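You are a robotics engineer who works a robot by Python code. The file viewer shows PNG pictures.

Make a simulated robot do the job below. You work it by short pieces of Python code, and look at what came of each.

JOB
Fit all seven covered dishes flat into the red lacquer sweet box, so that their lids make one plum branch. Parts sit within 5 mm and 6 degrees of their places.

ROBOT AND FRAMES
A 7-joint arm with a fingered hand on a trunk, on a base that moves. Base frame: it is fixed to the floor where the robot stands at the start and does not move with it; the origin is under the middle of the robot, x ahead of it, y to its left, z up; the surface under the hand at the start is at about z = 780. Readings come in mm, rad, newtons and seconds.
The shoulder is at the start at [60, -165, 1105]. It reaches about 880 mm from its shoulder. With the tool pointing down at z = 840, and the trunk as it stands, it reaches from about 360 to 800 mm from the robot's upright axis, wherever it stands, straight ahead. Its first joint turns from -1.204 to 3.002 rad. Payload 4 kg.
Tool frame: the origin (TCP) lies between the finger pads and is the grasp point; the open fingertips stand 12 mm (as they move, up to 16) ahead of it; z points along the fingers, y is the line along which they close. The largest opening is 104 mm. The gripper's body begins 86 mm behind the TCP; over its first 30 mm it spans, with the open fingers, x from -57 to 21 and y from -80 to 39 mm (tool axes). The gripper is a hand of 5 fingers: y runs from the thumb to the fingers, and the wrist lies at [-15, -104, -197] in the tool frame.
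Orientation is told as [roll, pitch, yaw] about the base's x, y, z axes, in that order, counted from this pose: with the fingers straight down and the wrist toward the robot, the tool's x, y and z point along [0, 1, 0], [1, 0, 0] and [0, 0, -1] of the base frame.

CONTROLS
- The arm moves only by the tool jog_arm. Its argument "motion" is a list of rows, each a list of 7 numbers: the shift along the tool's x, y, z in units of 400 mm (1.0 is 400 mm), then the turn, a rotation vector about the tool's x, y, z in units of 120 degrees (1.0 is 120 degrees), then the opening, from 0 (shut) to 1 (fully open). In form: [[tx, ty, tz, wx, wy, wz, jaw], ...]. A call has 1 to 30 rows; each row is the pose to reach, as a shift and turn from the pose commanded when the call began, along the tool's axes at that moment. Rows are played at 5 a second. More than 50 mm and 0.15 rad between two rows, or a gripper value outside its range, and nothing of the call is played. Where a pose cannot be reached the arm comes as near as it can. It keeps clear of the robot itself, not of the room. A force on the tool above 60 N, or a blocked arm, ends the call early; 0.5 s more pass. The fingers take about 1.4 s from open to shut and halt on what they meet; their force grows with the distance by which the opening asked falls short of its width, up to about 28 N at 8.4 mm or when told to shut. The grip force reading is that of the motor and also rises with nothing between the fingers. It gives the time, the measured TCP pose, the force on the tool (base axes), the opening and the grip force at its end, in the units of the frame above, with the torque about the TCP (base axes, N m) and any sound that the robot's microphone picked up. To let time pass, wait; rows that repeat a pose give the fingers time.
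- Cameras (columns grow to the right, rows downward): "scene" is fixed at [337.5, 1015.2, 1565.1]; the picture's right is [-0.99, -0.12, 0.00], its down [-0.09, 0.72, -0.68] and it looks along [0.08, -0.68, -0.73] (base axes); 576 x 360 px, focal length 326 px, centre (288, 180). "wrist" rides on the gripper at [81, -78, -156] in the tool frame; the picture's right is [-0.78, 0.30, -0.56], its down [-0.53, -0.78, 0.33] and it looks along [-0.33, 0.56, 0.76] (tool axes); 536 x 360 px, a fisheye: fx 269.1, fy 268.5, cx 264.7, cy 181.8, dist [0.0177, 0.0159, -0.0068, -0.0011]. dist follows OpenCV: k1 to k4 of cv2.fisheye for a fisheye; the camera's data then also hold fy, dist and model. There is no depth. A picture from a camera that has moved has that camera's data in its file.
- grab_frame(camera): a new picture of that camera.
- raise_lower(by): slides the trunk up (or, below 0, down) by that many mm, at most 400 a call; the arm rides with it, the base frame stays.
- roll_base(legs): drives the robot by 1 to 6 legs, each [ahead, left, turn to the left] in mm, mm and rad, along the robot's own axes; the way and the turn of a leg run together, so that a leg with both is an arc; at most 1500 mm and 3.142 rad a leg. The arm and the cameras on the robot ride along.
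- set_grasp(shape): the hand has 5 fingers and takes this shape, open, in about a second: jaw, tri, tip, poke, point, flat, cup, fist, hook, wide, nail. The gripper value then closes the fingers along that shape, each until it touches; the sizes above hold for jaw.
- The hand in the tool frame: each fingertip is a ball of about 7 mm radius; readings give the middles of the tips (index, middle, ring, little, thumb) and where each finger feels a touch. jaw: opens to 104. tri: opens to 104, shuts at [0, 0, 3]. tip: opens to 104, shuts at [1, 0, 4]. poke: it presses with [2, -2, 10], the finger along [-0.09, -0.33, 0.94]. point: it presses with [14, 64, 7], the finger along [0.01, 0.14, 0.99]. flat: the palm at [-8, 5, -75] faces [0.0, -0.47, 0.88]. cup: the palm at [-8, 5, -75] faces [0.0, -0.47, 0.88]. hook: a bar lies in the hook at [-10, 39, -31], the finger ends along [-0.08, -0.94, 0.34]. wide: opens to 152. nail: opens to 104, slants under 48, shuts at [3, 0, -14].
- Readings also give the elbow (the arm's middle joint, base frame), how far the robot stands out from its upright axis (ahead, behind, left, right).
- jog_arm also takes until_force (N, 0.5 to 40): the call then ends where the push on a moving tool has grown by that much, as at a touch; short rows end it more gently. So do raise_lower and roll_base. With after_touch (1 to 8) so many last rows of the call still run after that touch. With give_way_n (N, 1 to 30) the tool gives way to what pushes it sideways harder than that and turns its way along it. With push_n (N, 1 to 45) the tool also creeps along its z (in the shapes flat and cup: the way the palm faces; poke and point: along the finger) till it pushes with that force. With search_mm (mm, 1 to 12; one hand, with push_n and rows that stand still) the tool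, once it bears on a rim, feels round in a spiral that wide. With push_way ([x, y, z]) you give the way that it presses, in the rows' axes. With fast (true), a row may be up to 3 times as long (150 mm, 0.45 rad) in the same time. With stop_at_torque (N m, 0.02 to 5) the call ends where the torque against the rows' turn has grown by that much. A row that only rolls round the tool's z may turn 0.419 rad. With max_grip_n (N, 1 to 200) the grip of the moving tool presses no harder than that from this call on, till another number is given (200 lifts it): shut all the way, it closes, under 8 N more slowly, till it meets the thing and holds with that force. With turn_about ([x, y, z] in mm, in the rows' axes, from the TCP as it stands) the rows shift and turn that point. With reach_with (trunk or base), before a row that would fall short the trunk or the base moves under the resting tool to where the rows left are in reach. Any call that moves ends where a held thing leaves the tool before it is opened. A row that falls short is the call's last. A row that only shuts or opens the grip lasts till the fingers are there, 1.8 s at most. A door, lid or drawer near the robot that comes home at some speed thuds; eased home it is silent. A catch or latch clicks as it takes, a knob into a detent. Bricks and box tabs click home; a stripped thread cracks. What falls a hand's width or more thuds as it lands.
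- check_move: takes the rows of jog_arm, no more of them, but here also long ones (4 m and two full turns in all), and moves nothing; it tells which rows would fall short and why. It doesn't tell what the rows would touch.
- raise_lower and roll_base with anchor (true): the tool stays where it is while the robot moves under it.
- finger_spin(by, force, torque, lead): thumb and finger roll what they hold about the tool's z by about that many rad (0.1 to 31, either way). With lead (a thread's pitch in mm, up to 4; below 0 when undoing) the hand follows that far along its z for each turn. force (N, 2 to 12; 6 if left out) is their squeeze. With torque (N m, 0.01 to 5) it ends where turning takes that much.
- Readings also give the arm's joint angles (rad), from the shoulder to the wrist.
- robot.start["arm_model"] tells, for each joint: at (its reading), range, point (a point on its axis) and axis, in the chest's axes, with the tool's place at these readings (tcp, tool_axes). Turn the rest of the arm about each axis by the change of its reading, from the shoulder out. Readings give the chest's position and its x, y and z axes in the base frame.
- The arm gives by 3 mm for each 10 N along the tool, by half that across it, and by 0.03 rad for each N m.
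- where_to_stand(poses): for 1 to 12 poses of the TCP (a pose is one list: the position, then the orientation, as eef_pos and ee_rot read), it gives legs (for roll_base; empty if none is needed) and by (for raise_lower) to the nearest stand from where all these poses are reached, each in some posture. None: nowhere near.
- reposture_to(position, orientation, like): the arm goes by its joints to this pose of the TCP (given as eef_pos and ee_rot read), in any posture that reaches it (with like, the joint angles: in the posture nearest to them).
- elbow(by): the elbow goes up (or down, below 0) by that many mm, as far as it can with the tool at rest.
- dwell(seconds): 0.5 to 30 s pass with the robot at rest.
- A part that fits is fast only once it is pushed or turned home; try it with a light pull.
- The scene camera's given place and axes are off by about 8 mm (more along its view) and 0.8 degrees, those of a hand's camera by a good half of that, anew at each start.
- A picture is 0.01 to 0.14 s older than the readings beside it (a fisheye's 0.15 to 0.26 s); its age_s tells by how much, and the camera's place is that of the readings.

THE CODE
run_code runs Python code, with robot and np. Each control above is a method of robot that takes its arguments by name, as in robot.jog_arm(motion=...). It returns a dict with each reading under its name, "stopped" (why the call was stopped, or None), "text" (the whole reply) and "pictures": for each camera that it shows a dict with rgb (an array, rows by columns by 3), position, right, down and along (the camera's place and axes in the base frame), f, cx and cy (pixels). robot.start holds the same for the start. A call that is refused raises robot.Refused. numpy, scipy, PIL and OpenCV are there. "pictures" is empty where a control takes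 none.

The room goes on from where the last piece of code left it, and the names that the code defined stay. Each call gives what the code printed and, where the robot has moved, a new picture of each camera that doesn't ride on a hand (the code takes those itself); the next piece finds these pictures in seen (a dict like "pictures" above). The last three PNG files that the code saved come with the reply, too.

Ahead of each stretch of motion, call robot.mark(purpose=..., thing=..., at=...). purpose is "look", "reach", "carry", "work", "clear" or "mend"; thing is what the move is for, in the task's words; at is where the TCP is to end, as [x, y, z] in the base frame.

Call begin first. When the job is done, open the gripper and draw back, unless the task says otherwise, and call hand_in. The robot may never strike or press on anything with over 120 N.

Request:
begin()

```text
The code runs in /workdir/runs/start0.
t: 0.0
eef_pos: [635.1, -28.3, 1092.7]
ee_rot: [0.002, 0.002, 0.0]
ft_force: [0.1, 1.0, -0.7]
ft_torque: [-0.02, -0.01, -0.01]
grip_width: 103.6
grasp_force: 0.1
shape: jaw
fingertips: [[6.1, 57.3, 3.1], [-11.4, 58.3, 4.9], [-27.9, 58.9, -0.3], [-43.0, 57.3, -19.3], [0.5, -59.1, 1.8]]
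joint angles: [1.501, 0.307, -0.859, 1.464, 0.815, -1.848, 0.792]
elbow: [388.7, -253.8, 1093.5]
trunk travel left (down, up): [-600.0, 310.0]
robot x, y, heading: [0.2, -1.0, 0.001]
stands out: [711.0, 240.0, 240.0, 334.0]
chest position: [3.6, -1.6, 1105.1]
chest axes: [[1.0, 0.0, -0.0033], [0.0, 1.0, 0.0016], [0.0033, -0.0016, 1.0]]
at 0 s; pictures: scene
```

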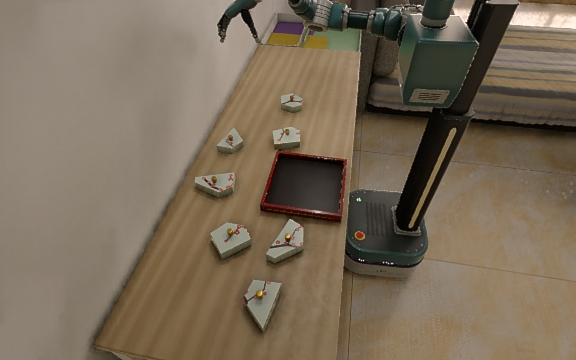

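```python
import numpy as np, cv2
from PIL import Image
print(robot.start.keys())
for k,v in robot.start.items():
    if k not in('pictures',): print(k, v)
r=robot.grab_frame(camera='wrist')
print(r.keys())
w0=r['pictures']['wrist']
print({k:v for k,v in w0.items() if k!='rgb'})
s0=robot.start['pictures']['scene']
print({k:v for k,v in s0.items() if k!='rgb'})
Image.fromarray(w0['rgb']).resize((1608,1080),Image.LANCZOS).save('w0.png')
Image.fromarray(s0['rgb'][70:350,170:370]).resize((1000,1400),Image.LANCZOS).save('s0.png')
```

```text
dict_keys(['stopped', 'text', 't', 'eef_pos', 'ee_rot', 'ft_force', 'ft_torque', 'grip_width', 'grasp_force', 'shape', 'fingertips', 'joint angles', 'elbow', 'trunk travel left (down, up)', 'robot x, y, heading', 'stands out', 'chest position', 'chest axes', 'pictures', 'arm_model'])
stopped None
text t: 0.0
eef_pos: [635.1, -28.3, 1092.7]
ee_rot: [0.002, 0.002, 0.0]
ft_force: [0.1, 1.0, -0.7]
ft_torque: [-0.02, -0.01, -0.01]
grip_width: 103.6
grasp_force: 0.1
shape: jaw
fingertips: [[6.1, 57.3, 3.1], [-11.4, 58.3, 4.9], [-27.9, 58.9, -0.3], [-43.0, 57.3, -19.3], [0.5, -59.1, 1.8]]
joint angles: [1.501, 0.307, -0.859, 1.464, 0.815, -1.848, 0.792]
elbow: [388.7, -253.8, 1093.5]
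trunk travel left (down, up): [-600.0, 310.0]
robot x, y, heading: [0.2, -1.0, 0.001]
stands out: [711.0, 240.0, 240.0, 334.0]
chest position: [3.6, -1.6, 1105.1]
chest axes: [[1.0, 0.0, -0.0033], [0.0, 1.0, 0.0016], [0.0033, -0.0016, 1.0]]
t 0.0
eef_pos [635.1, -28.3, 1092.7]
ee_rot [0.002, 0.002, 0.0]
ft_force [0.1, 1.0, -0.7]
ft_torque [-0.02, -0.01, -0.01]
grip_width 103.6
grasp_force 0.1
shape jaw
fingertips [[6.1, 57.3, 3.1], [-11.4, 58.3, 4.9], [-27.9, 58.9, -0.3], [-43.0, 57.3, -19.3], [0.5, -59.1, 1.8]]
joint angles [1.501, 0.307, -0.859, 1.464, 0.815, -1.848, 0.792]
elbow [388.7, -253.8, 1093.5]
trunk travel left (down, up) [-600.0, 310.0]
robot x, y, heading [0.2, -1.0, 0.001]
stands out [711.0, 240.0, 240.0, 334.0]
chest position [3.6, -1.6, 1105.1]
chest axes [[1.0, 0.0, -0.0033], [0.0, 1.0, 0.0016], [0.0033, -0.0016, 1.0]]
arm_model {'at': [1.50151, 0.30683, -0.85905, 1.46398, 0.81489, -1.84795, 0.7929], 'range': [[-1.15192, 2.96706], [-0.40143, 2.56563], [-2.56563, 2.56563], [0.03491, 2.51327], [-2.86234, 2.86234], [-2.00713, 2.00713], [-3.00197, 3.00197]], 'point': [[56.4, -93.2, 0.2], [56.4, -163.2, 0.4], [153.4, -194.0, -6.0], [385.2, -251.5, -8.2], [441.6, -188.7, 53.2], [522.4, -39.4, 189.3], [555.7, -39.5, 145.6]], 'axis': [[0.0, -1.0, 0.0016], [-0.0661, -0.0016, -0.9978], [0.9512, -0.3021, -0.0625], [-0.1468, -0.6215, 0.7695], [0.3712, 0.6865, 0.6252], [0.5664, -0.701, 0.4334], [0.6062, -0.0019, -0.7953]], 'slides': [False, False, False, False, False, False, False], 'tcp': [627.9, -24.8, -7.4], 'tool_axes': [[0.0002, 1.0, -0.0023], [1.0, -0.0002, 0.0055], [0.0055, -0.0023, -1.0]]}
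dict_keys(['stopped', 'text', 'taken', 'pictures'])
{'position': array([ 557.8,   53.4, 1248.2]), 'right': array([ 0.2959, -0.7773,  0.5552]), 'down': array([-0.7772, -0.5338, -0.3331]), 'along': array([ 0.5553, -0.333 , -0.762 ]), 'f': 269.1, 'cx': 264.7, 'cy': 181.8, 'fy': 268.5, 'dist': array([ 0.0177,  0.0159, -0.0068, -0.0011]), 'model': 'fisheye', 'age_s': 0.191}
{'position': array([ 337.5, 1015.2, 1565.1]), 'right': array([-0.9927, -0.1208,  0.    ]), 'down': array([-0.0882,  0.725 , -0.6831]), 'along': array([ 0.0825, -0.6781, -0.7303]), 'f': 326.3, 'cx': 288.0, 'cy': 180.0, 'age_s': 0.091}
at 0 s; pictures: w0.png, s0.png
```

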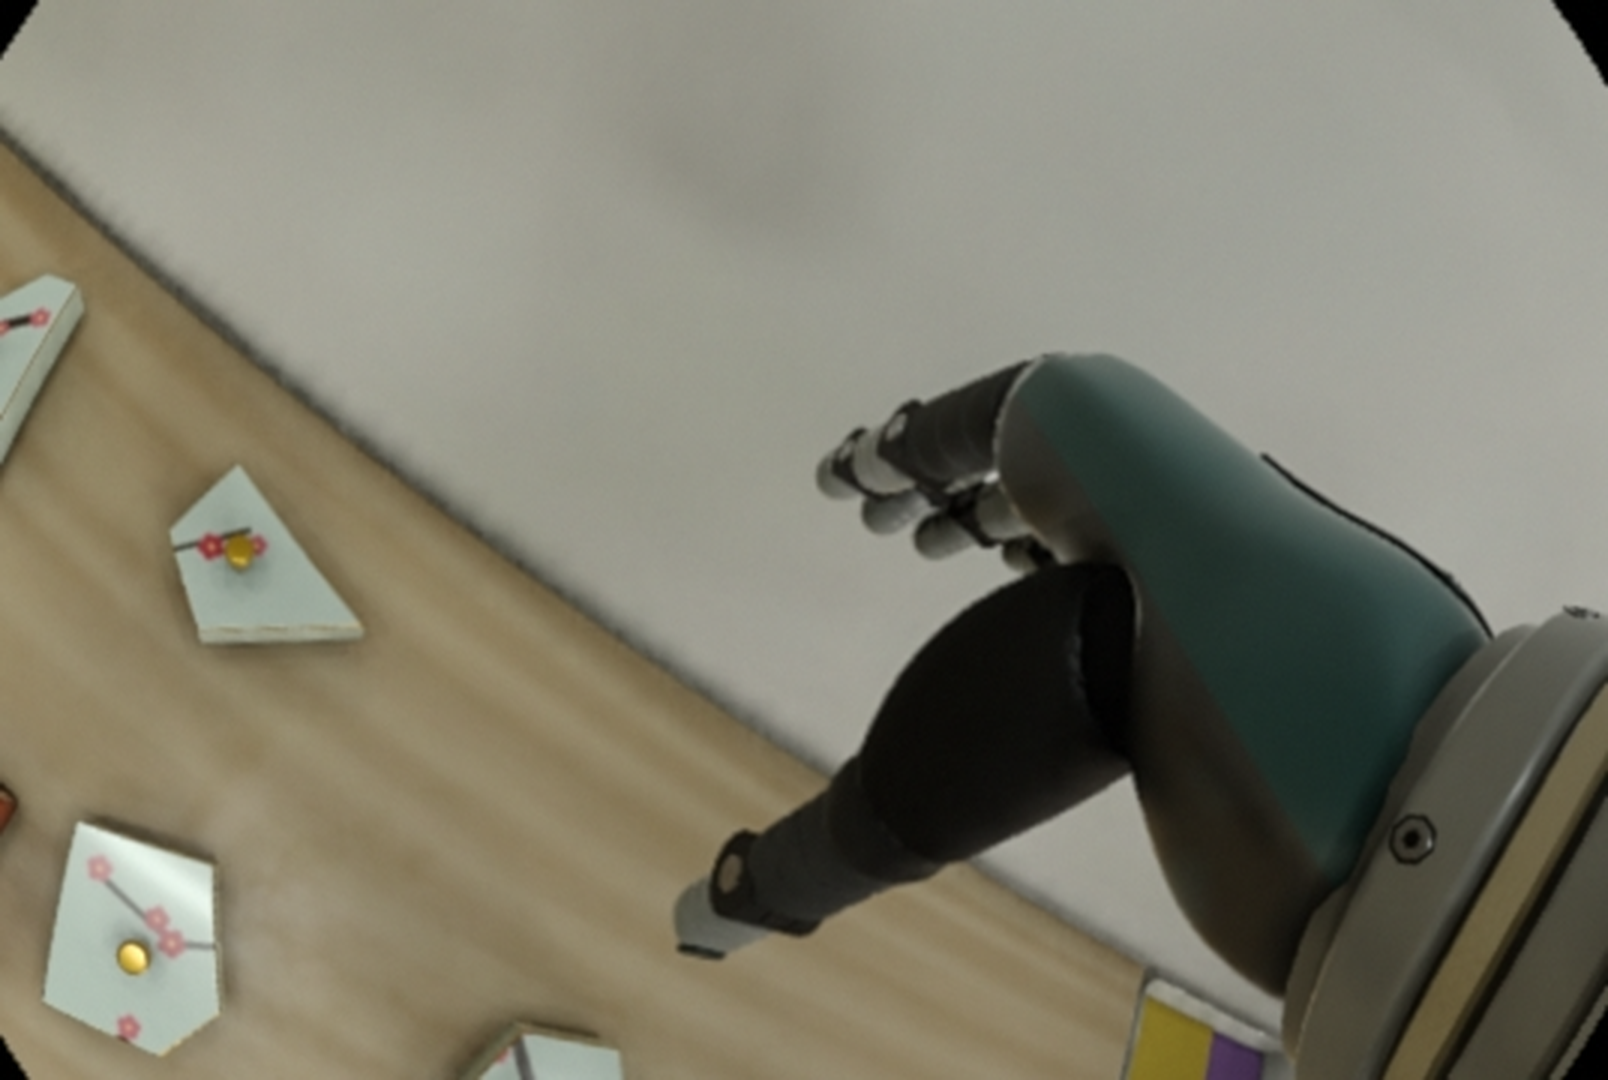

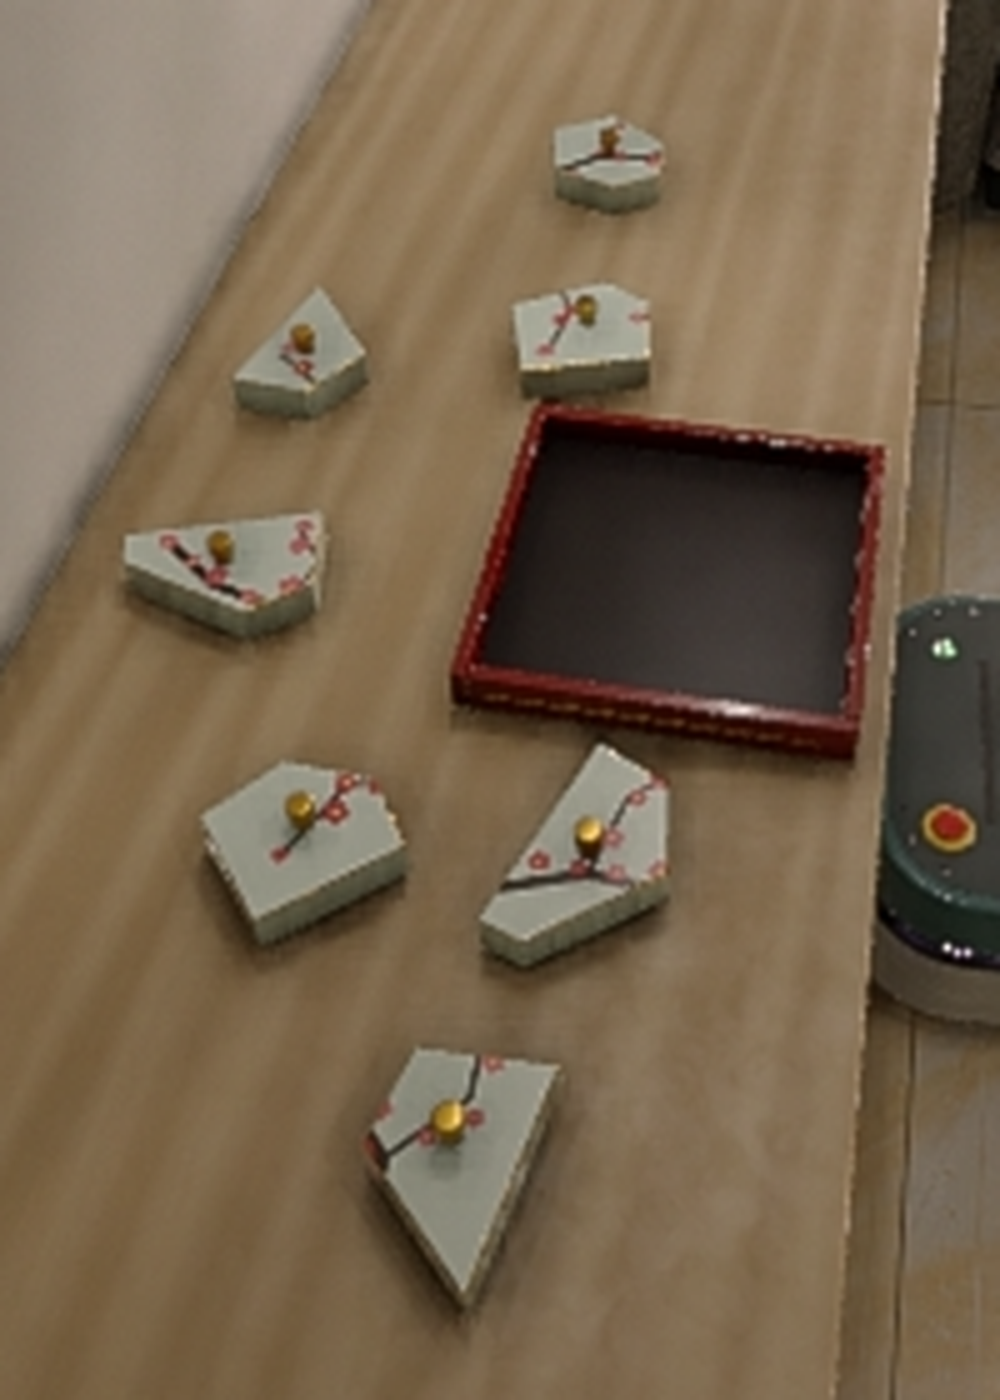

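```python
from scipy.spatial.transform import Rotation as Rot
from PIL import ImageDraw
def proj(c,P):
    P=np.asarray(P,float); d=P-np.asarray(c['position'])
    x=d@np.asarray(c['right']); y=d@np.asarray(c['down']); z=d@np.asarray(c['along'])
    if c.get('model')=='fisheye':
        r=np.hypot(x,y)+1e-12; th=np.arctan2(r,z); k=c['dist']
        td=th*(1+k[0]*th**2+k[1]*th**4+k[2]*th**6+k[3]*th**8)
        return np.stack([c['f']*td*x/r+c['cx'],c['fy']*td*y/r+c['cy']],-1)
    return np.stack([c['f']*x/z+c['cx'],c['f']*y/z+c['cy']],-1)
def ray(c,uv):
    uv=np.asarray(uv,float)
    if c.get('model')=='fisheye':
        a=(uv[...,0]-c['cx'])/c['f']; b=(uv[...,1]-c['cy'])/c['fy']; td=np.hypot(a,b)+1e-12; k=c['dist']; th=td.copy()
        for _ in range(20): th=td/(1+k[0]*th**2+k[1]*th**4+k[2]*th**6+k[3]*th**8)
        x=np.sin(th)*a/td;y=np.sin(th)*b/td;z=np.cos(th)
    else:
        x=(uv[...,0]-c['cx'])/c['f'];y=(uv[...,1]-c['cy'])/c['f'];z=np.ones_like(x)
    d=x[...,None]*np.asarray(c['right'])+y[...,None]*np.asarray(c['down'])+z[...,None]*np.asarray(c['along'])
    return d/np.linalg.norm(d,axis=-1,keepdims=True)
def onz(c,uv,z):
    d=ray(c,uv); p=np.asarray(c['position']); t=(z-p[2])/d[...,2]
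    return p+t[...,None]*d
def rect(c,z,x0,x1,y0,y1,s=2.0,img=None):
    # top view: up = +x, right = -y
    H=int((x1-x0)*s);W=int((y1-y0)*s)
    X=x1-(np.arange(H)+.5)/s; Y=y1-(np.arange(W)+.5)/s
    P=np.stack([X[:,None]+0*Y[None],Y[None]+0*X[:,None],np.full((H,W),z)],-1)
    uv=proj(c,P).astype(np.float32)
    return cv2.remap(c['rgb'] if img is None else img,uv[...,0],uv[...,1],cv2.INTER_CUBIC)
def grid(im,x0,x1,y0,y1,s,step=50):
    I=Image.fromarray(np.clip(im,0,255).astype(np.uint8)); d=ImageDraw.Draw(I)
    for x in range(int(np.ceil(x0/step))*step,int(x1)+1,step):
        d.line([(0,(x1-x)*s),(8,(x1-x)*s)],fill=(255,255,0)); d.text((10,(x1-x)*s-5),str(x),fill=(255,255,0))
        for y in range(int(np.ceil(y0/step))*step,int(y1)+1,step):
            u,v=(y1-y)*s,(x1-x)*s; d.ellipse([u-1,v-1,u+1,v+1],fill=(0,255,255))
    for y in range(int(np.ceil(y0/step))*step,int(y1)+1,step):
        d.text(((y1-y)*s-8,2),str(y),fill=(255,255,0))
    return I
def avg(cam,n=8):
    ps=[robot.grab_frame(camera=cam)['pictures'][cam] for _ in range(n)]
    c=dict(ps[-1]); st=np.array([p['rgb'] for p in ps],np.float32); c['rgb']=st.mean(0); c['sd']=st.std(0).mean()
    return c
S0=avg('scene'); print(S0['sd'])
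W0=avg('wrist'); print(W0['sd'])
grid(rect(S0,805,250,750,-450,750,1.5),250,750,-450,750,1.5).save('top.png')
grid(rect(W0,805,350,800,-350,300,2),350,800,-350,300,2).save('topw.png')
```

```text
0.6900793
7.2524815
at 0 s; pictures: top.png, topw.png
```

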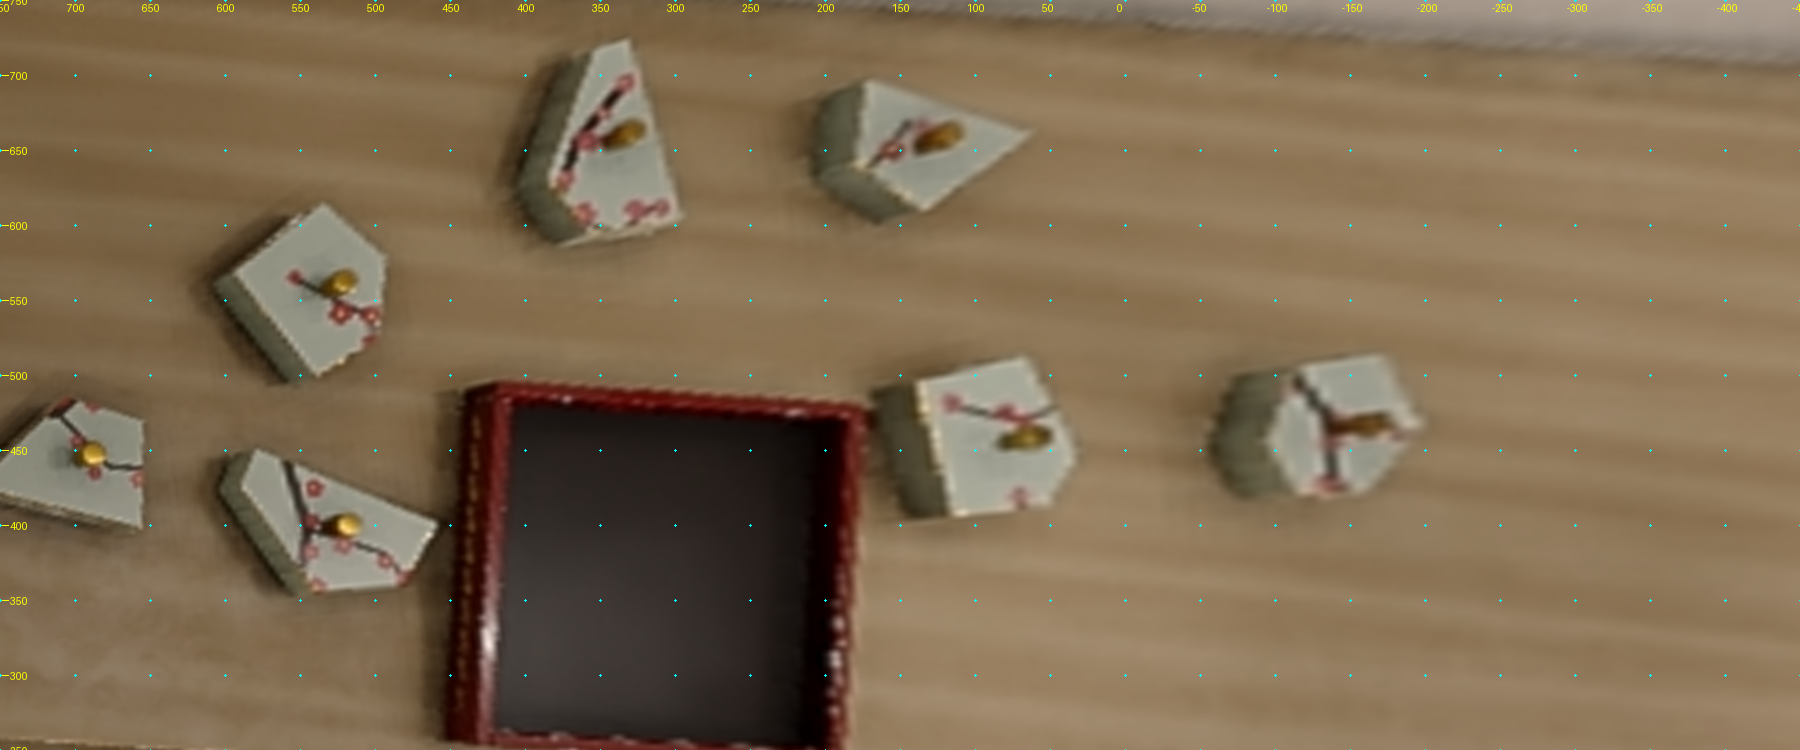

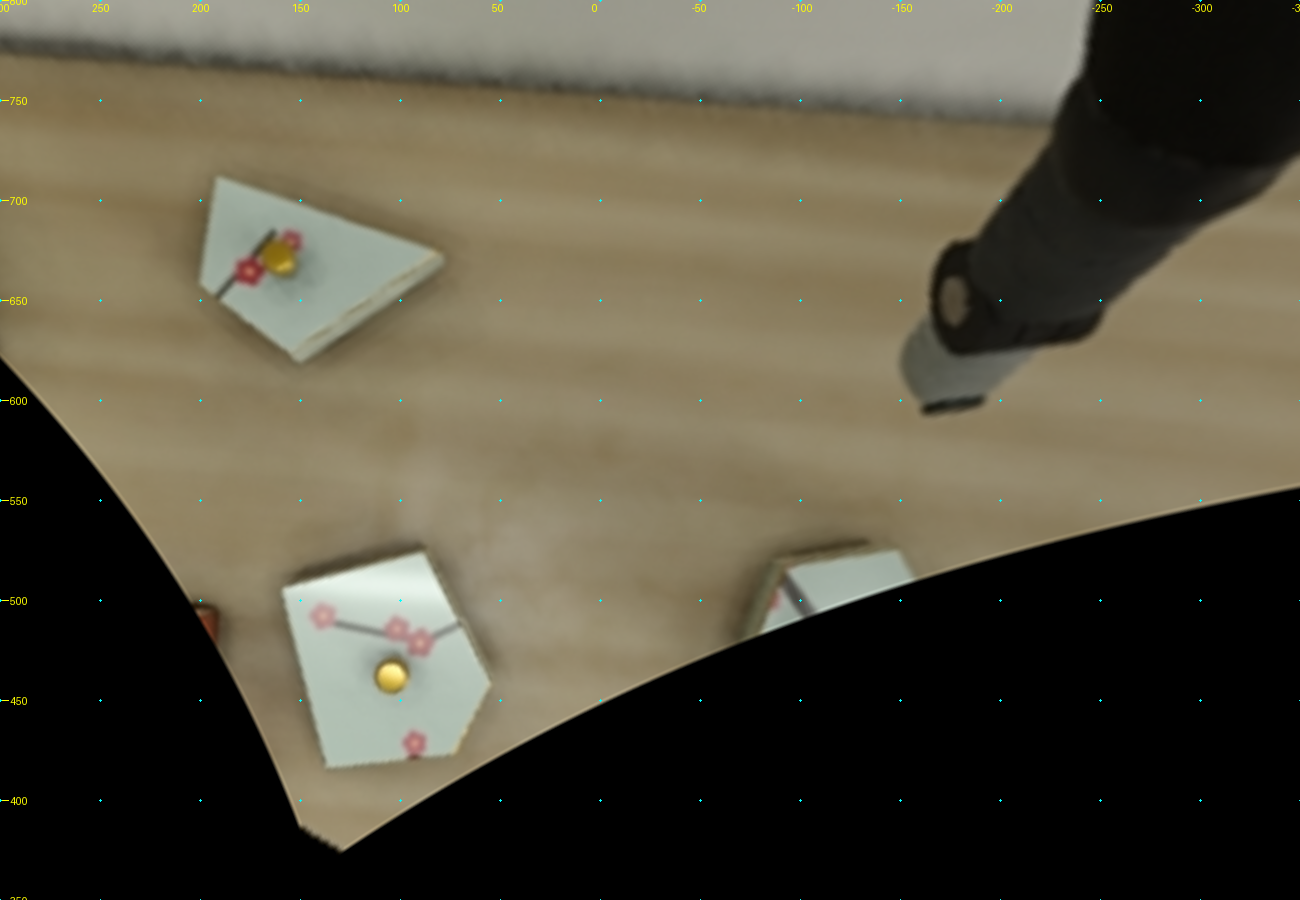

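```python
cen={'A':(445,700),'B':(400,530),'C':(555,540),'D':(660,340),'E':(655,125),'F':(458,85),'G':(468,-145)}
def tile(c,z,cx,cy,h=80,s=3.0,step=20,img=None):
    im=rect(c,z,cx-h,cx+h,cy-h,cy+h,s,img)
    return grid(im,cx-h,cx+h,cy-h,cy+h,s,step)
def sheet(tiles,cols):
    w,h=tiles[0].size; rows=(len(tiles)+cols-1)//cols
    I=Image.new('RGB',(w*cols,h*rows))
    for i,t in enumerate(tiles): I.paste(t,((i%cols)*w,(i//cols)*h))
    return I
S0b=dict(S0); S0b['rgb']=np.clip(S0['rgb']*1.35,0,255)
sheet([tile(S0b,808,*cen[k]) for k in cen],4).save('tiles.png')
grid(rect(S0b,808,210,530,140,480,3),210,530,140,480,3,20).save('box.png')
ps=[robot.grab_frame(camera='wrist')['pictures']['wrist'] for _ in range(6)]
print([p['rgb'].mean().round(1) for p in ps],[p['age_s'] for p in ps], np.abs(ps[-1]['rgb'].astype(float)-ps[-2]['rgb']).mean())
```

```text
[np.float64(125.1), np.float64(124.0), np.float64(122.2), np.float64(111.7), np.float64(117.4), np.float64(110.6)] [0.191, 0.191, 0.191, 0.191, 0.191, 0.191] 6.7388059701492535
at 0 s; pictures: tiles.png, box.png
```

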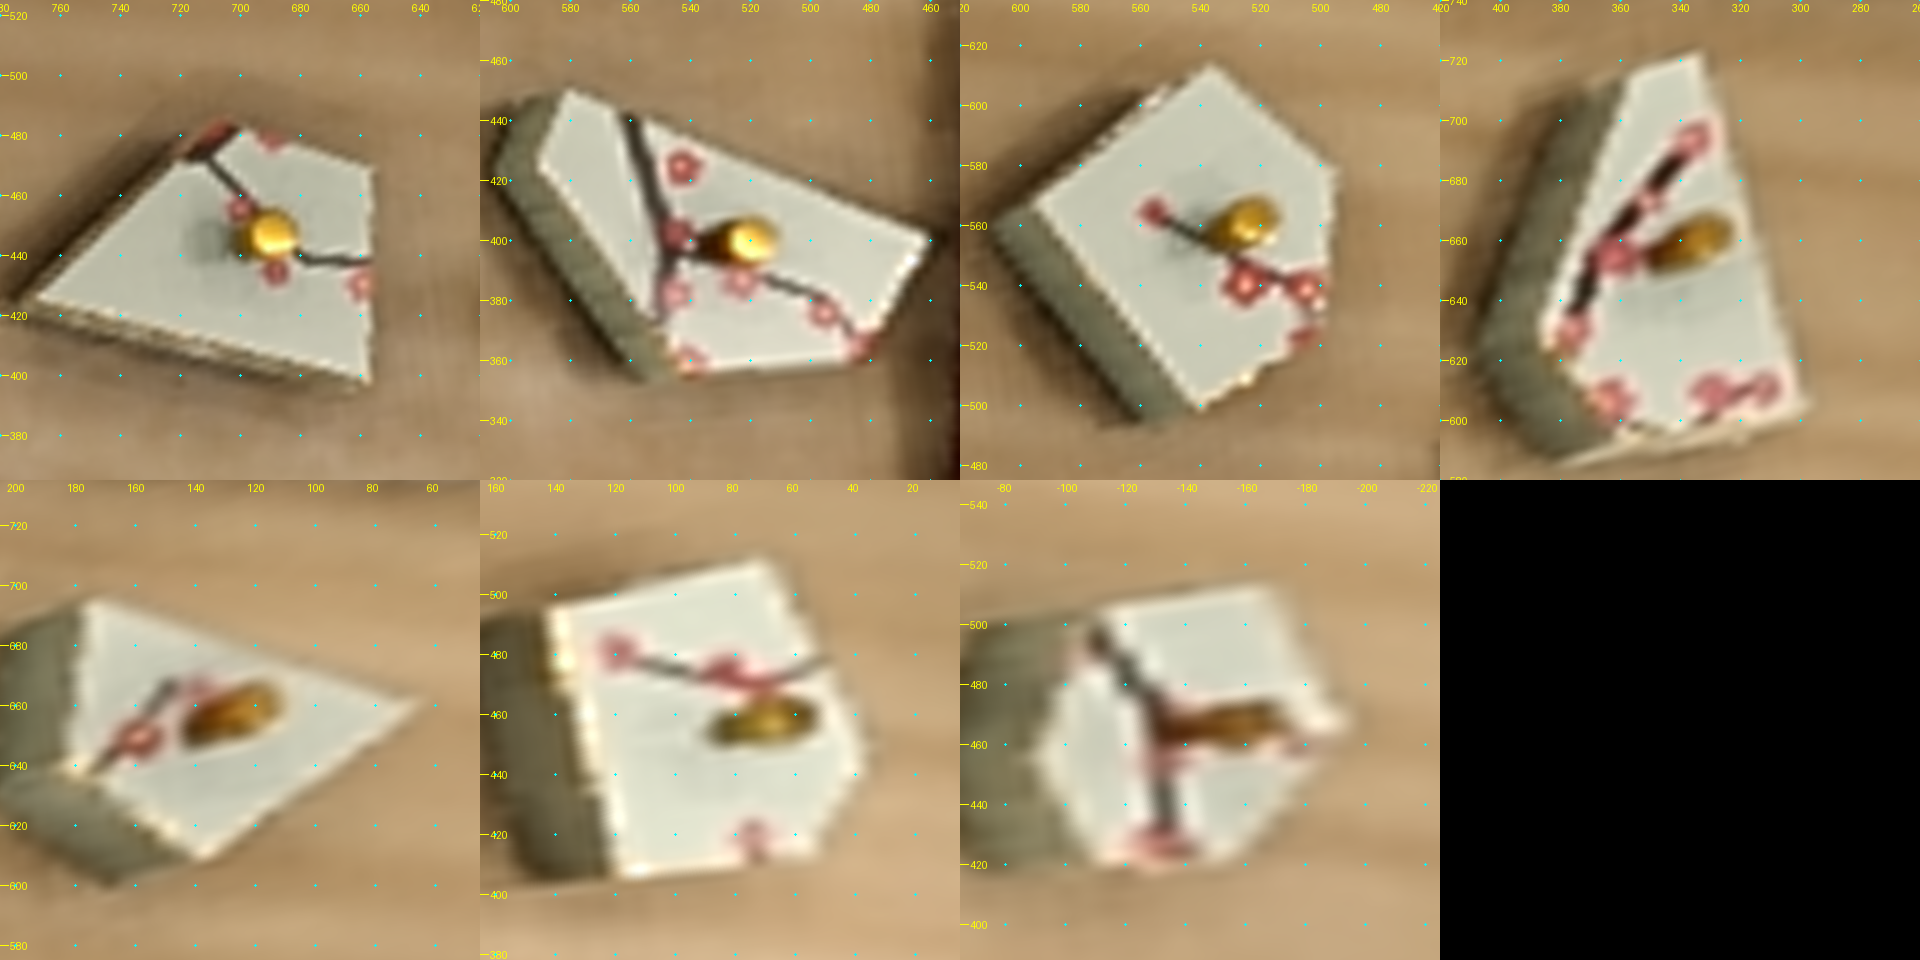

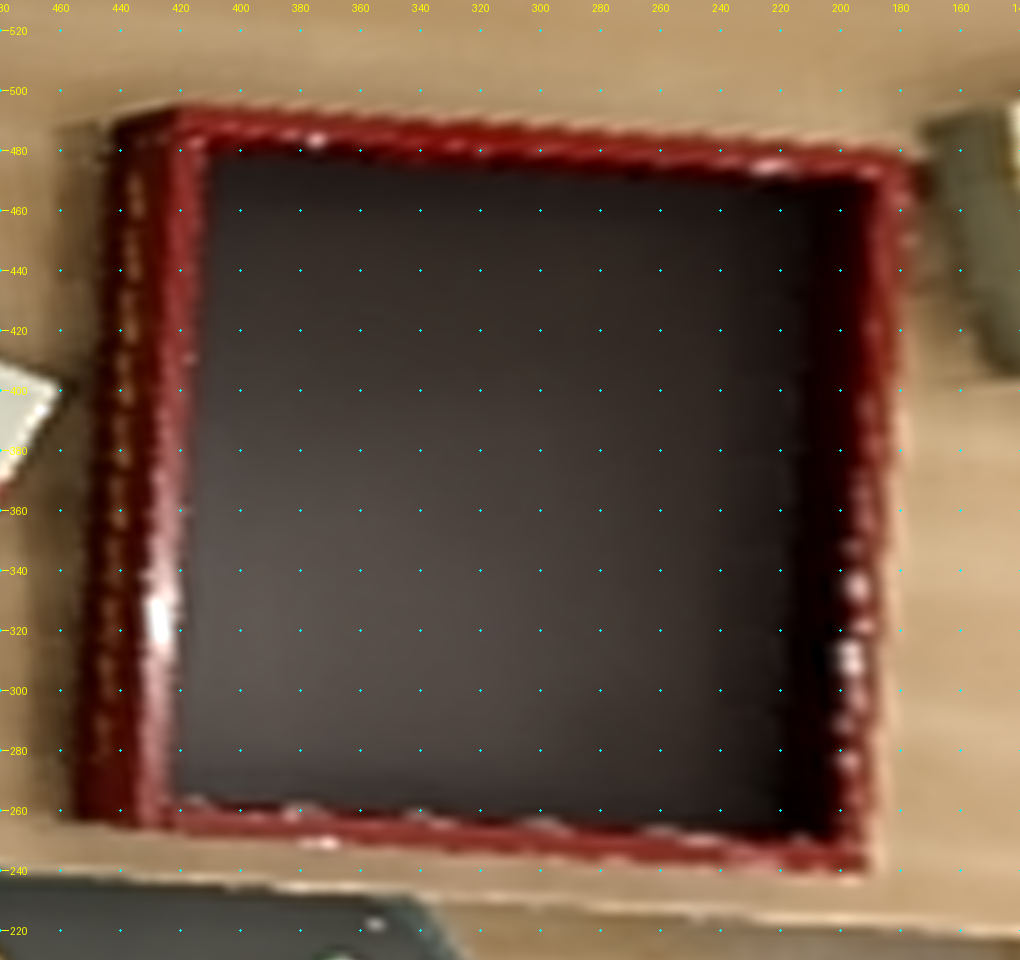

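```python
import time
from scipy.optimize import least_squares
px={'A':[(35,297),(238,126),(374,168),(371,384)],
'B':[(567,89),(932,235),(858,364),(680,376),(536,164)],
'C':[(1032,203),(1212,63),(1338,172),(1324,330),(1197,412)],
'D':[(1628,75),(1703,52),(1806,405),(1620,440),(1540,335)],
'E':[(85,597),(425,705),(203,860),(65,770)],
'F':[(545,607),(770,560),(868,762),(815,855),(617,880)],
'G':[(1095,605),(1270,585),(1350,720),(1225,862),(1100,870),(1033,758)]}
P0={}
for i,k in enumerate(cen):
    a=np.array(px[k],float)-[(i%4)*480,(i//4)*480]
    P0[k]=np.stack([cen[k][0]+80-a[:,1]/3,cen[k][1]+80-a[:,0]/3],1)
def centroid(p):
    q=np.roll(p,-1,0); cr=p[:,0]*q[:,1]-q[:,0]*p[:,1]; A=cr.sum()/2
    return ((p+q)*cr[:,None]).sum(0)/(6*A),abs(A)
def R2(a): return np.array([[np.cos(a),-np.sin(a)],[np.sin(a),np.cos(a)]])
for k in P0: print(k,centroid(P0[k]),np.linalg.norm(np.roll(P0[k],-1,0)-P0[k],axis=1).round(1))
print(np.sqrt(sum(centroid(p)[1] for p in P0.values())))
# shared edges (piece, edge i from vertex i to i+1)
adj=[('B',1,'C',3),('C',1,'E',3),('E',1,'D',4),('D',2,'F',3),('F',1,'A',2),('A',0,'B',3)]
inner=[('B',2),('C',2),('E',2),('D',3),('F',2),('A',1)]
# box frame: corners clockwise from above
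corner={'B':(0,(1,1)),'C':(0,(1,-1)),'D':(1,(-1,-1)),'F':(0,(-1,1))}
keys=list('ABCDEFG')
def solve(gs):
    ad=adj+[(k,e,'G',(gs+i)%6) for i,(k,e) in enumerate(inner)]
    L={k:P0[k]-centroid(P0[k])[0] for k in keys}
    def res(x):
        Q={k:L[k]@R2(x[3*i+2]).T+x[3*i:3*i+2] for i,k in enumerate(keys)}; r=[]
        for a,i,b,j in ad:
            r+=list(Q[a][i]-Q[b][(j+1)%len(Q[b])])+list(Q[a][(i+1)%len(Q[a])]-Q[b][j])
        for k,(i,s) in corner.items(): r+=list(Q[k][i]-np.array(s)*110)
        return np.array(r)
    best=None
    rng=np.random.default_rng(0)
    for t in range(10):
        x0=np.zeros(21); x0[2::3]=rng.uniform(-3,3,7)
        o=least_squares(res,x0)
        if best is None or o.cost<best.cost: best=o
    return best
sols=[solve(g) for g in range(6)]; print([round(s.cost) for s in sols])
def compose(x,s=4):
    N=240*s; out=np.zeros((N,N,3),np.uint8)
    X=120-(np.arange(N)+.5)/s; G=np.stack([X[:,None]+0*X[None],X[None]+0*X[:,None]],-1)
    for i,k in enumerate(keys):
        c=centroid(P0[k])[0]; Wp=(G-x[3*i:3*i+2])@R2(x[3*i+2])+c
        uv=proj(S0,np.concatenate([Wp,np.full((N,N,1),808)],-1)).astype(np.float32)
        im=cv2.remap(S0['rgb']*1.3,uv[...,0],uv[...,1],cv2.INTER_CUBIC)
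        Q=(P0[k]-c)@R2(x[3*i+2]).T+x[3*i:3*i+2]
        m=np.zeros((N,N),np.uint8); cv2.fillPoly(m,[np.int32((120-Q[:,::-1])*s)],1)
        out[m>0]=np.clip(im[m>0],0,255)
        cv2.putText(out,k,tuple(np.int32((120-x[3*i:3*i+2][::-1])*s)+[30,60]),0,1,(0,0,255),2)
    return out
g=int(np.argmin([s.cost for s in sols])); xs=sols[g].x; print(g)
Image.fromarray(compose(xs)).save('sol.png')
for q in range(4):
    print(q,{k:int(np.degrees((xs[3*i+2]+q*np.pi/2-0.055+np.pi)%(2*np.pi)-np.pi)) for i,k in enumerate(keys)})
```

```text
A (array([439.37525688, 697.82264534]), np.float64(5812.166666666613)) [ 88.5  47.4  72.  115.7]
B (array([398.01372629, 528.28544966]), np.float64(7094.6111111111095)) [131.   49.6  59.5  85.4  27.1]
C (array([556.96021994, 538.27025797]), np.float64(6958.1666666666715)) [76.  55.5 52.9 50.4 88.8]
D (array([649.45533824, 343.36043343]), np.float64(7027.4444444444525)) [ 26.1 122.6  63.1  44.   91.5]
E (array([652.96611844, 135.81158335]), np.float64(5686.111111111113)) [118.9  90.3  54.9  58.1]
F (array([457.19015997,  89.98561977]), np.float64(8009.111111111113)) [76.6 74.8 35.7 66.5 94.1]
G (array([ 466.07580161, -139.78268738]), np.float64(7009.444444444445)) [58.7 52.3 63.1 41.8 43.5 55. ]
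218.16749426886562
[104, 406, 527, 573, 541, 294]
0
0 {'A': -77, 'B': 20, 'C': -132, 'D': -110, 'E': -77, 'F': 73, 'G': 16}
1 {'A': 12, 'B': 110, 'C': -42, 'D': -20, 'E': 12, 'F': 163, 'G': 106}
2 {'A': 102, 'B': -159, 'C': 47, 'D': 69, 'E': 102, 'F': -106, 'G': -163}
3 {'A': -167, 'B': -69, 'C': 137, 'D': 159, 'E': -167, 'F': -16, 'G': -73}
at 0 s; pictures: sol.png
```

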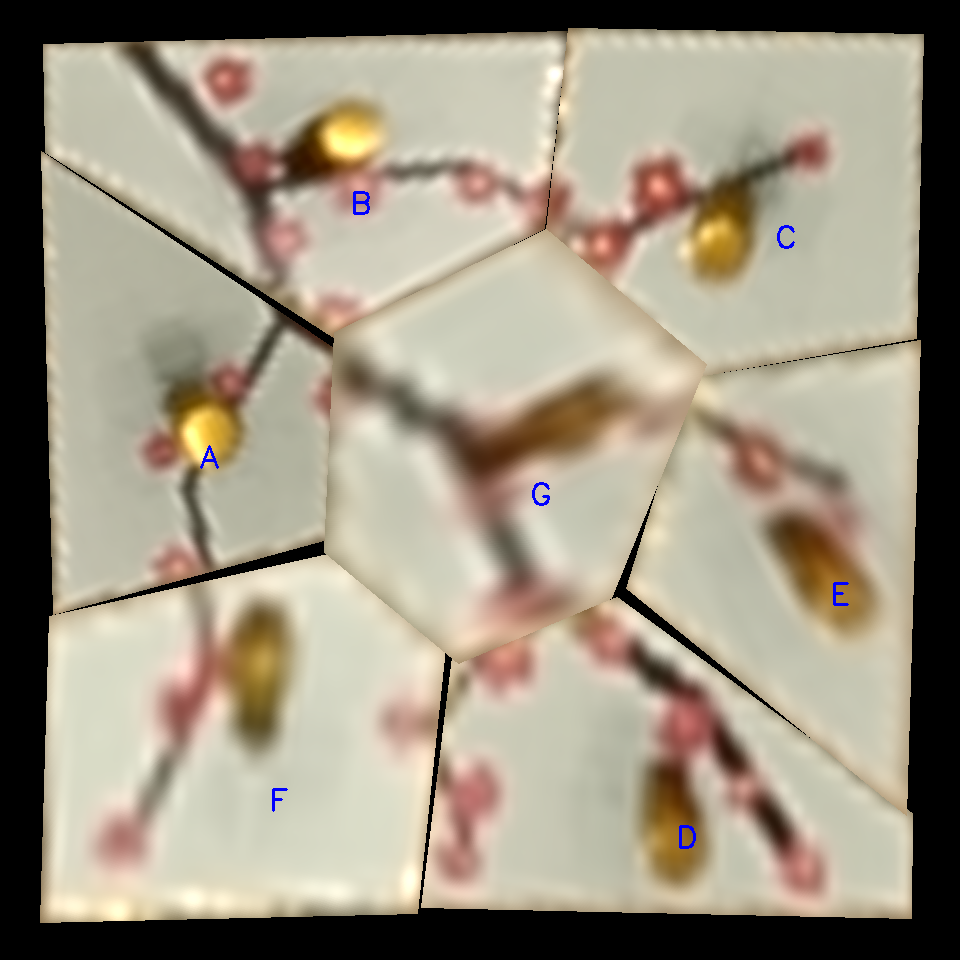

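```python
AM=robot.start['arm_model']; q0=np.array(AM['at']); rngs=np.array(AM['range']); PT=np.array(AM['point']); AX=np.array(AM['axis']); AX/=np.linalg.norm(AX,axis=1)[:,None]
R0=np.array([[0,1,0],[1,0,0],[0,0,-1.]]).T
def Ry(yaw): return Rot.from_euler('z',yaw).as_matrix()@R0
def fk(q):
    R=np.eye(3);t=np.zeros(3);pts=[]
    for i in range(7):
        pts.append(R@PT[i]+t)
        Ri=Rot.from_rotvec(AX[i]*(q[i]-q0[i])).as_matrix(); ti=PT[i]-Ri@PT[i]
        t=R@ti+t; R=R@Ri
    return R@np.array(AM['tcp'])+t, R@np.array(AM['tool_axes']).T, np.array(pts)
def ik(p,R,qi=q0,m=0.08):
    def res(q):
        a,b,_=fk(q); return np.r_[(a-p),300*Rot.from_matrix(b@R.T).as_rotvec(),0.5*(q-qi)]
    o=least_squares(res,np.clip(qi,rngs[:,0]+m+1e-3,rngs[:,1]-m-1e-3),bounds=(rngs[:,0]+m,rngs[:,1]-m),max_nfev=40)
    return o.x,np.linalg.norm(o.fun[:6])
knob={k:centroid(P0[k])[0]+[8,12] for k in keys}
t0=time.time()
for base,zc in [((-60,400),1105),((-60,400),1250)]:
    print(base,zc)
    for k,p in list(knob.items())+[('b1',(300,250)),('b2',(300,390)),('b3',(440,250)),('b4',(440,390))]:
        s=''
        for yaw in range(-120,181,30):
            q,e=ik(np.array([p[0]-base[0]-3.6,p[1]-base[1],825-zc]),Ry(np.radians(yaw)))
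            s+=f'{yaw}:'+('ok ' if e<1 else '-- ')
        print(k,s)
print(time.time()-t0)
```

```text
(-60, 400) 1105
A -120:-- -90:-- -60:-- -30:-- 0:-- 30:ok 60:ok 90:ok 120:-- 150:-- 180:-- 
B -120:-- -90:-- -60:ok -30:ok 0:ok 30:ok 60:ok 90:ok 120:ok 150:ok 180:-- 
C -120:-- -90:-- -60:-- -30:ok 0:ok 30:ok 60:ok 90:ok 120:-- 150:-- 180:-- 
D -120:-- -90:-- -60:ok -30:ok 0:ok 30:ok 60:ok 90:-- 120:-- 150:-- 180:-- 
E -120:-- -90:ok -60:ok -30:ok 0:ok 30:ok 60:ok 90:-- 120:-- 150:-- 180:-- 
F -120:ok -90:ok -60:ok -30:ok 0:ok 30:ok 60:ok 90:ok 120:ok 150:ok 180:-- 
G -120:ok -90:ok -60:ok -30:ok 0:ok 30:ok 60:ok 90:-- 120:-- 150:-- 180:-- 
b1 -120:-- -90:-- -60:ok -30:-- 0:-- 30:-- 60:ok 90:ok 120:ok 150:ok 180:-- 
b2 -120:-- -90:-- -60:-- -30:ok 0:-- 30:-- 60:ok 90:ok 120:ok 150:ok 180:-- 
b3 -120:-- -90:ok -60:ok -30:ok 0:ok 30:ok 60:ok 90:ok 120:ok 150:ok 180:-- 
b4 -120:-- -90:ok -60:ok -30:ok 0:ok 30:ok 60:ok 90:ok 120:ok 150:ok 180:-- 
(-60, 400) 1250
A -120:-- -90:-- -60:-- -30:-- 0:-- 30:ok 60:ok 90:ok 120:-- 150:-- 180:-- 
B -120:-- -90:ok -60:ok -30:ok 0:ok 30:ok 60:ok 90:ok 120:ok 150:ok 180:-- 
C -120:-- -90:-- -60:-- -30:ok 0:ok 30:ok 60:ok 90:ok 120:-- 150:-- 180:-- 
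D -120:-- -90:-- -60:-- -30:ok 0:ok 30:ok 60:ok 90:-- 120:-- 150:-- 180:-- 
E -120:-- -90:-- -60:ok -30:ok 0:ok 30:ok 60:-- 90:-- 120:-- 150:-- 180:-- 
F -120:ok -90:ok -60:ok -30:ok 0:ok 30:ok 60:ok 90:ok 120:ok 150:ok 180:ok 
G -120:ok -90:ok -60:ok -30:ok 0:ok 30:ok 60:-- 90:-- 120:-- 150:-- 180:-- 
b1 -120:-- -90:-- -60:ok -30:ok 0:ok 30:ok 60:ok 90:ok 120:ok 150:ok 180:-- 
b2 -120:-- -90:-- -60:ok -30:ok 0:ok 30:ok 60:ok 90:ok 120:ok 150:ok 180:-- 
b3 -120:-- -90:ok -60:ok -30:ok 0:ok 30:ok 60:ok 90:ok 120:ok 150:ok 180:-- 
b4 -120:-- -90:ok -60:ok -30:ok 0:ok 30:ok 60:ok 90:ok 120:ok 150:ok 180:-- 
27.578015089035034
at 0 s; pictures: none, as the robot has not moved
```

```python
def row_to(p0,Rc,p,R,jaw):
    d=Rc.T@(np.asarray(p,float)-p0); w=Rot.from_matrix(Rc.T@R).as_rotvec()
    return [*(d/400),*(w/np.radians(120)),float(jaw)]
boxc=np.array([365+8,306+12]); boxa=-0.055
tgt={k:boxc+R2(boxa+np.pi/2)@xs[3*i:3*i+2] for i,k in enumerate(keys)}
dth={k:(xs[3*i+2]+np.pi/2+boxa+np.pi)%(2*np.pi)-np.pi for i,k in enumerate(keys)}
print({k:(tgt[k].round(),round(np.degrees(dth[k]))) for k in keys})
pyaw={'A':55,'B':-15,'C':50,'D':30,'E':20,'F':-55,'G':-20}
pc=np.array(robot.start['eef_pos']); Rc=Ry(0)
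def test(bx,by,dz,ks,verbose=False):
    rows=[];off=np.array([bx,by,dz]);names=[]
    for k in ks:
        y=np.radians(pyaw[k])
        for nm,p,yy in [('above',[*knob[k],900],y),('pick',[*knob[k],822],y),('mid',[*(knob[k]+tgt[k])/2,890],y+dth[k]/2),('hover',[*tgt[k],870],y+dth[k]),('place',[*tgt[k],826],y+dth[k])]:
            rows.append(row_to(pc,Rc,np.array(p)-off,Ry(yy),0.4)); names.append(k+nm)
    r=robot.check_move(motion=rows)
    return r['text']
for st in [(-50,450,90),(-70,430,120),(-40,450,150)]:
    for ks in ['DCE','BAF','FG']:
        try: print(st,ks,test(*st,ks))
        except robot.Refused as e: print('ref',e)
```

```text
{'A': (array([297., 340.]), 13), 'B': (array([338., 402.]), 110), 'C': (array([443., 387.]), -42), 'D': (array([410., 239.]), -21), 'E': (array([452., 297.]), 13), 'F': (array([309., 254.]), 164), 'G': (array([379., 327.]), 106)}
(-50, 450, 90) DCE every row is in reach
fingertips at the last pose, as now bent (base frame): [[546.0, -115.0, 734.0], [556.0, -129.0, 733.0], [565.0, -143.0, 737.0], [572.0, -157.0, 756.0], [451.0, -184.0, 735.0]]
(-50, 450, 90) BAF every row is in reach
fingertips at the last pose, as now bent (base frame): [[334.0, -142.0, 734.0], [350.0, -136.0, 733.0], [366.0, -130.0, 737.0], [381.0, -127.0, 756.0], [377.0, -251.0, 735.0]]
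(-50, 450, 90) FG every row is in reach
fingertips at the last pose, as now bent (base frame): [[425.0, -64.0, 734.0], [442.0, -64.0, 733.0], [459.0, -65.0, 737.0], [474.0, -68.0, 756.0], [423.0, -181.0, 735.0]]
(-70, 430, 120) DCE every row is in reach
fingertips at the last pose, as now bent (base frame): [[566.0, -95.0, 704.0], [576.0, -109.0, 703.0], [585.0, -123.0, 707.0], [592.0, -137.0, 726.0], [471.0, -164.0, 705.0]]
(-70, 430, 120) BAF every row is in reach
fingertips at the last pose, as now bent (base frame): [[354.0, -122.0, 704.0], [370.0, -116.0, 703.0], [386.0, -110.0, 707.0], [401.0, -107.0, 726.0], [397.0, -231.0, 705.0]]
(-70, 430, 120) FG every row is in reach
fingertips at the last pose, as now bent (base frame): [[445.0, -44.0, 704.0], [462.0, -44.0, 703.0], [479.0, -45.0, 707.0], [494.0, -48.0, 726.0], [443.0, -161.0, 705.0]]
(-40, 450, 150) DCE every row is in reach
fingertips at the last pose, as now bent (base frame): [[536.0, -115.0, 674.0], [546.0, -129.0, 673.0], [555.0, -143.0, 677.0], [562.0, -157.0, 696.0], [441.0, -184.0, 675.0]]
(-40, 450, 150) BAF every row is in reach
fingertips at the last pose, as now bent (base frame): [[324.0, -142.0, 674.0], [340.0, -136.0, 673.0], [356.0, -130.0, 677.0], [371.0, -127.0, 696.0], [367.0, -251.0, 675.0]]
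(-40, 450, 150) FG every row is in reach
fingertips at the last pose, as now bent (base frame): [[415.0, -64.0, 674.0], [432.0, -64.0, 673.0], [449.0, -65.0, 677.0], [464.0, -68.0, 696.0], [413.0, -181.0, 675.0]]
at 0 s; pictures: scene
```

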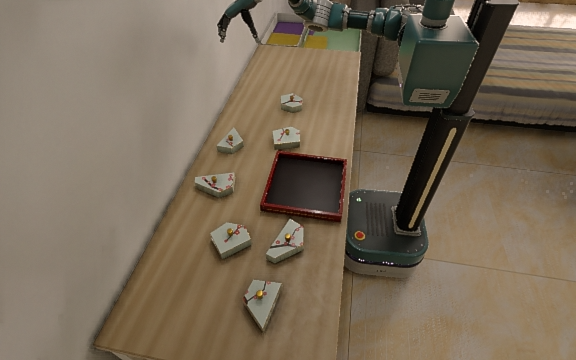

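```python
LOG=[]
def snap(name,rd,n=4):
    ps=[robot.grab_frame(camera='wrist')['pictures']['wrist'] for _ in range(n)]
    c=dict(ps[-1]); st=np.array([p['rgb'] for p in ps],np.float32); c['rgb']=st.mean(0)
    c['name']=name; c['p']=np.array(rd['eef_pos'],float); c['rpy']=np.array(rd['ee_rot'],float); c['tips']=np.array(rd['fingertips']); c['rd']={k:v for k,v in rd.items() if k!='pictures'}
    LOG.append(c); return c
W0['name']='start';W0['p']=np.array(robot.start['eef_pos']);W0['rpy']=np.array(robot.start['ee_rot']);W0['tips']=np.array(robot.start['fingertips']);LOG.append(W0)
def show(c,fn='w.png',k=3):
    Image.fromarray(np.clip(c['rgb'],0,255).astype(np.uint8)).resize((536*k,360*k),Image.BICUBIC).save(fn)
robot.mark(purpose='reach',thing='covered dish for the far left corner',at=[565,550,825])
r=robot.roll_base(legs=[[-60,450,0]]); print(r['text'])
r=robot.raise_lower(by=100,anchor=True); print(r['text'])
r=robot.set_grasp(shape='tri'); print(r['text'])
c=snap('stand',r); show(c); print({k:v for k,v in c.items() if k not in('rgb','rd')})
```

```text
t: 2.9
eef_pos: [574.6, 414.2, 1093.8]
ee_rot: [0.002, 0.001, -0.004]
ft_force: [0.6, 0.3, 0.2]
ft_torque: [-0.02, 0.02, 0.01]
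grip_width: 103.6
grasp_force: 0.1
shape: jaw
fingertips: [[6.1, 57.3, 3.1], [-11.4, 58.3, 4.9], [-27.9, 58.9, -0.3], [-43.0, 57.3, -19.3], [0.5, -59.1, 1.8]]
joint angles: [1.501, 0.307, -0.857, 1.463, 0.815, -1.847, 0.792]
elbow: [326.1, 190.2, 1094.0]
trunk travel left (down, up): [-600.0, 310.0]
robot x, y, heading: [-59.2, 449.9, -0.007]
stands out: [712.0, 240.0, 240.0, 335.0]
chest position: [-57.6, 443.1, 1105.4]
chest axes: [[1.0, -0.0035, -0.0034], [0.0035, 1.0, 0.0023], [0.0034, -0.0024, 1.0]]
t: 5.0
eef_pos: [574.5, 415.4, 1092.8]
ee_rot: [0.001, 0.003, -0.004]
ft_force: [0.5, -0.3, -0.8]
ft_torque: [0.06, 0.04, 0.0]
grip_width: 103.6
grasp_force: 0.0
shape: jaw
fingertips: [[6.1, 57.3, 3.1], [-11.4, 58.3, 4.9], [-27.9, 58.9, -0.3], [-43.0, 57.3, -19.3], [0.5, -59.1, 1.8]]
joint angles: [1.311, 0.372, -0.916, 1.587, 0.737, -1.731, 0.857]
elbow: [311.6, 170.4, 1132.7]
trunk travel left (down, up): [-700.0, 210.0]
robot x, y, heading: [-59.2, 450.4, -0.007]
stands out: [712.0, 240.0, 240.0, 354.0]
chest position: [-57.2, 444.7, 1201.3]
chest axes: [[1.0, -0.0033, -0.0033], [0.0033, 1.0, 0.0017], [0.0033, -0.0017, 1.0]]
t: 5.9
eef_pos: [574.8, 415.1, 1092.5]
ee_rot: [0.001, 0.001, -0.004]
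ft_force: [-0.1, 0.0, -0.3]
ft_torque: [0.01, -0.04, 0.02]
grip_width: 102.0
grasp_force: 0.0
shape: tri
fingertips: [[9.4, 57.3, 3.1], [-9.7, 59.0, 3.9], [-25.4, -7.3, -52.8], [-37.1, -9.0, -54.8], [0.5, -59.1, 1.8]]
joint angles: [1.311, 0.37, -0.916, 1.587, 0.737, -1.733, 0.857]
elbow: [311.6, 170.4, 1132.7]
trunk travel left (down, up): [-700.0, 210.0]
robot x, y, heading: [-59.2, 450.4, -0.007]
stands out: [711.0, 240.0, 240.0, 353.0]
chest position: [-57.3, 444.7, 1201.3]
chest axes: [[1.0, -0.0033, -0.0032], [0.0033, 1.0, 0.0017], [0.0032, -0.0017, 1.0]]
{'position': array([ 497.2,  497.2, 1248.7]), 'right': array([ 0.2956, -0.778 ,  0.5543]), 'down': array([-0.7789, -0.5322, -0.3317]), 'along': array([ 0.553 , -0.3337, -0.7634]), 'f': 269.1, 'cx': 264.7, 'cy': 181.8, 'fy': 268.5, 'dist': array([ 0.0177,  0.0159, -0.0068, -0.0011]), 'model': 'fisheye', 'age_s': 0.183, 'name': 'stand', 'p': array([ 574.8,  415.1, 1092.5]), 'rpy': array([ 0.001,  0.001, -0.004]), 'tips': array([[  9.4,  57.3,   3.1],
       [ -9.7,  59. ,   3.9],
       [-25.4,  -7.3, -52.8],
       [-37.1,  -9. , -54.8],
       [  0.5, -59.1,   1.8]])}
at 6 s; pictures: scene, w.png
```

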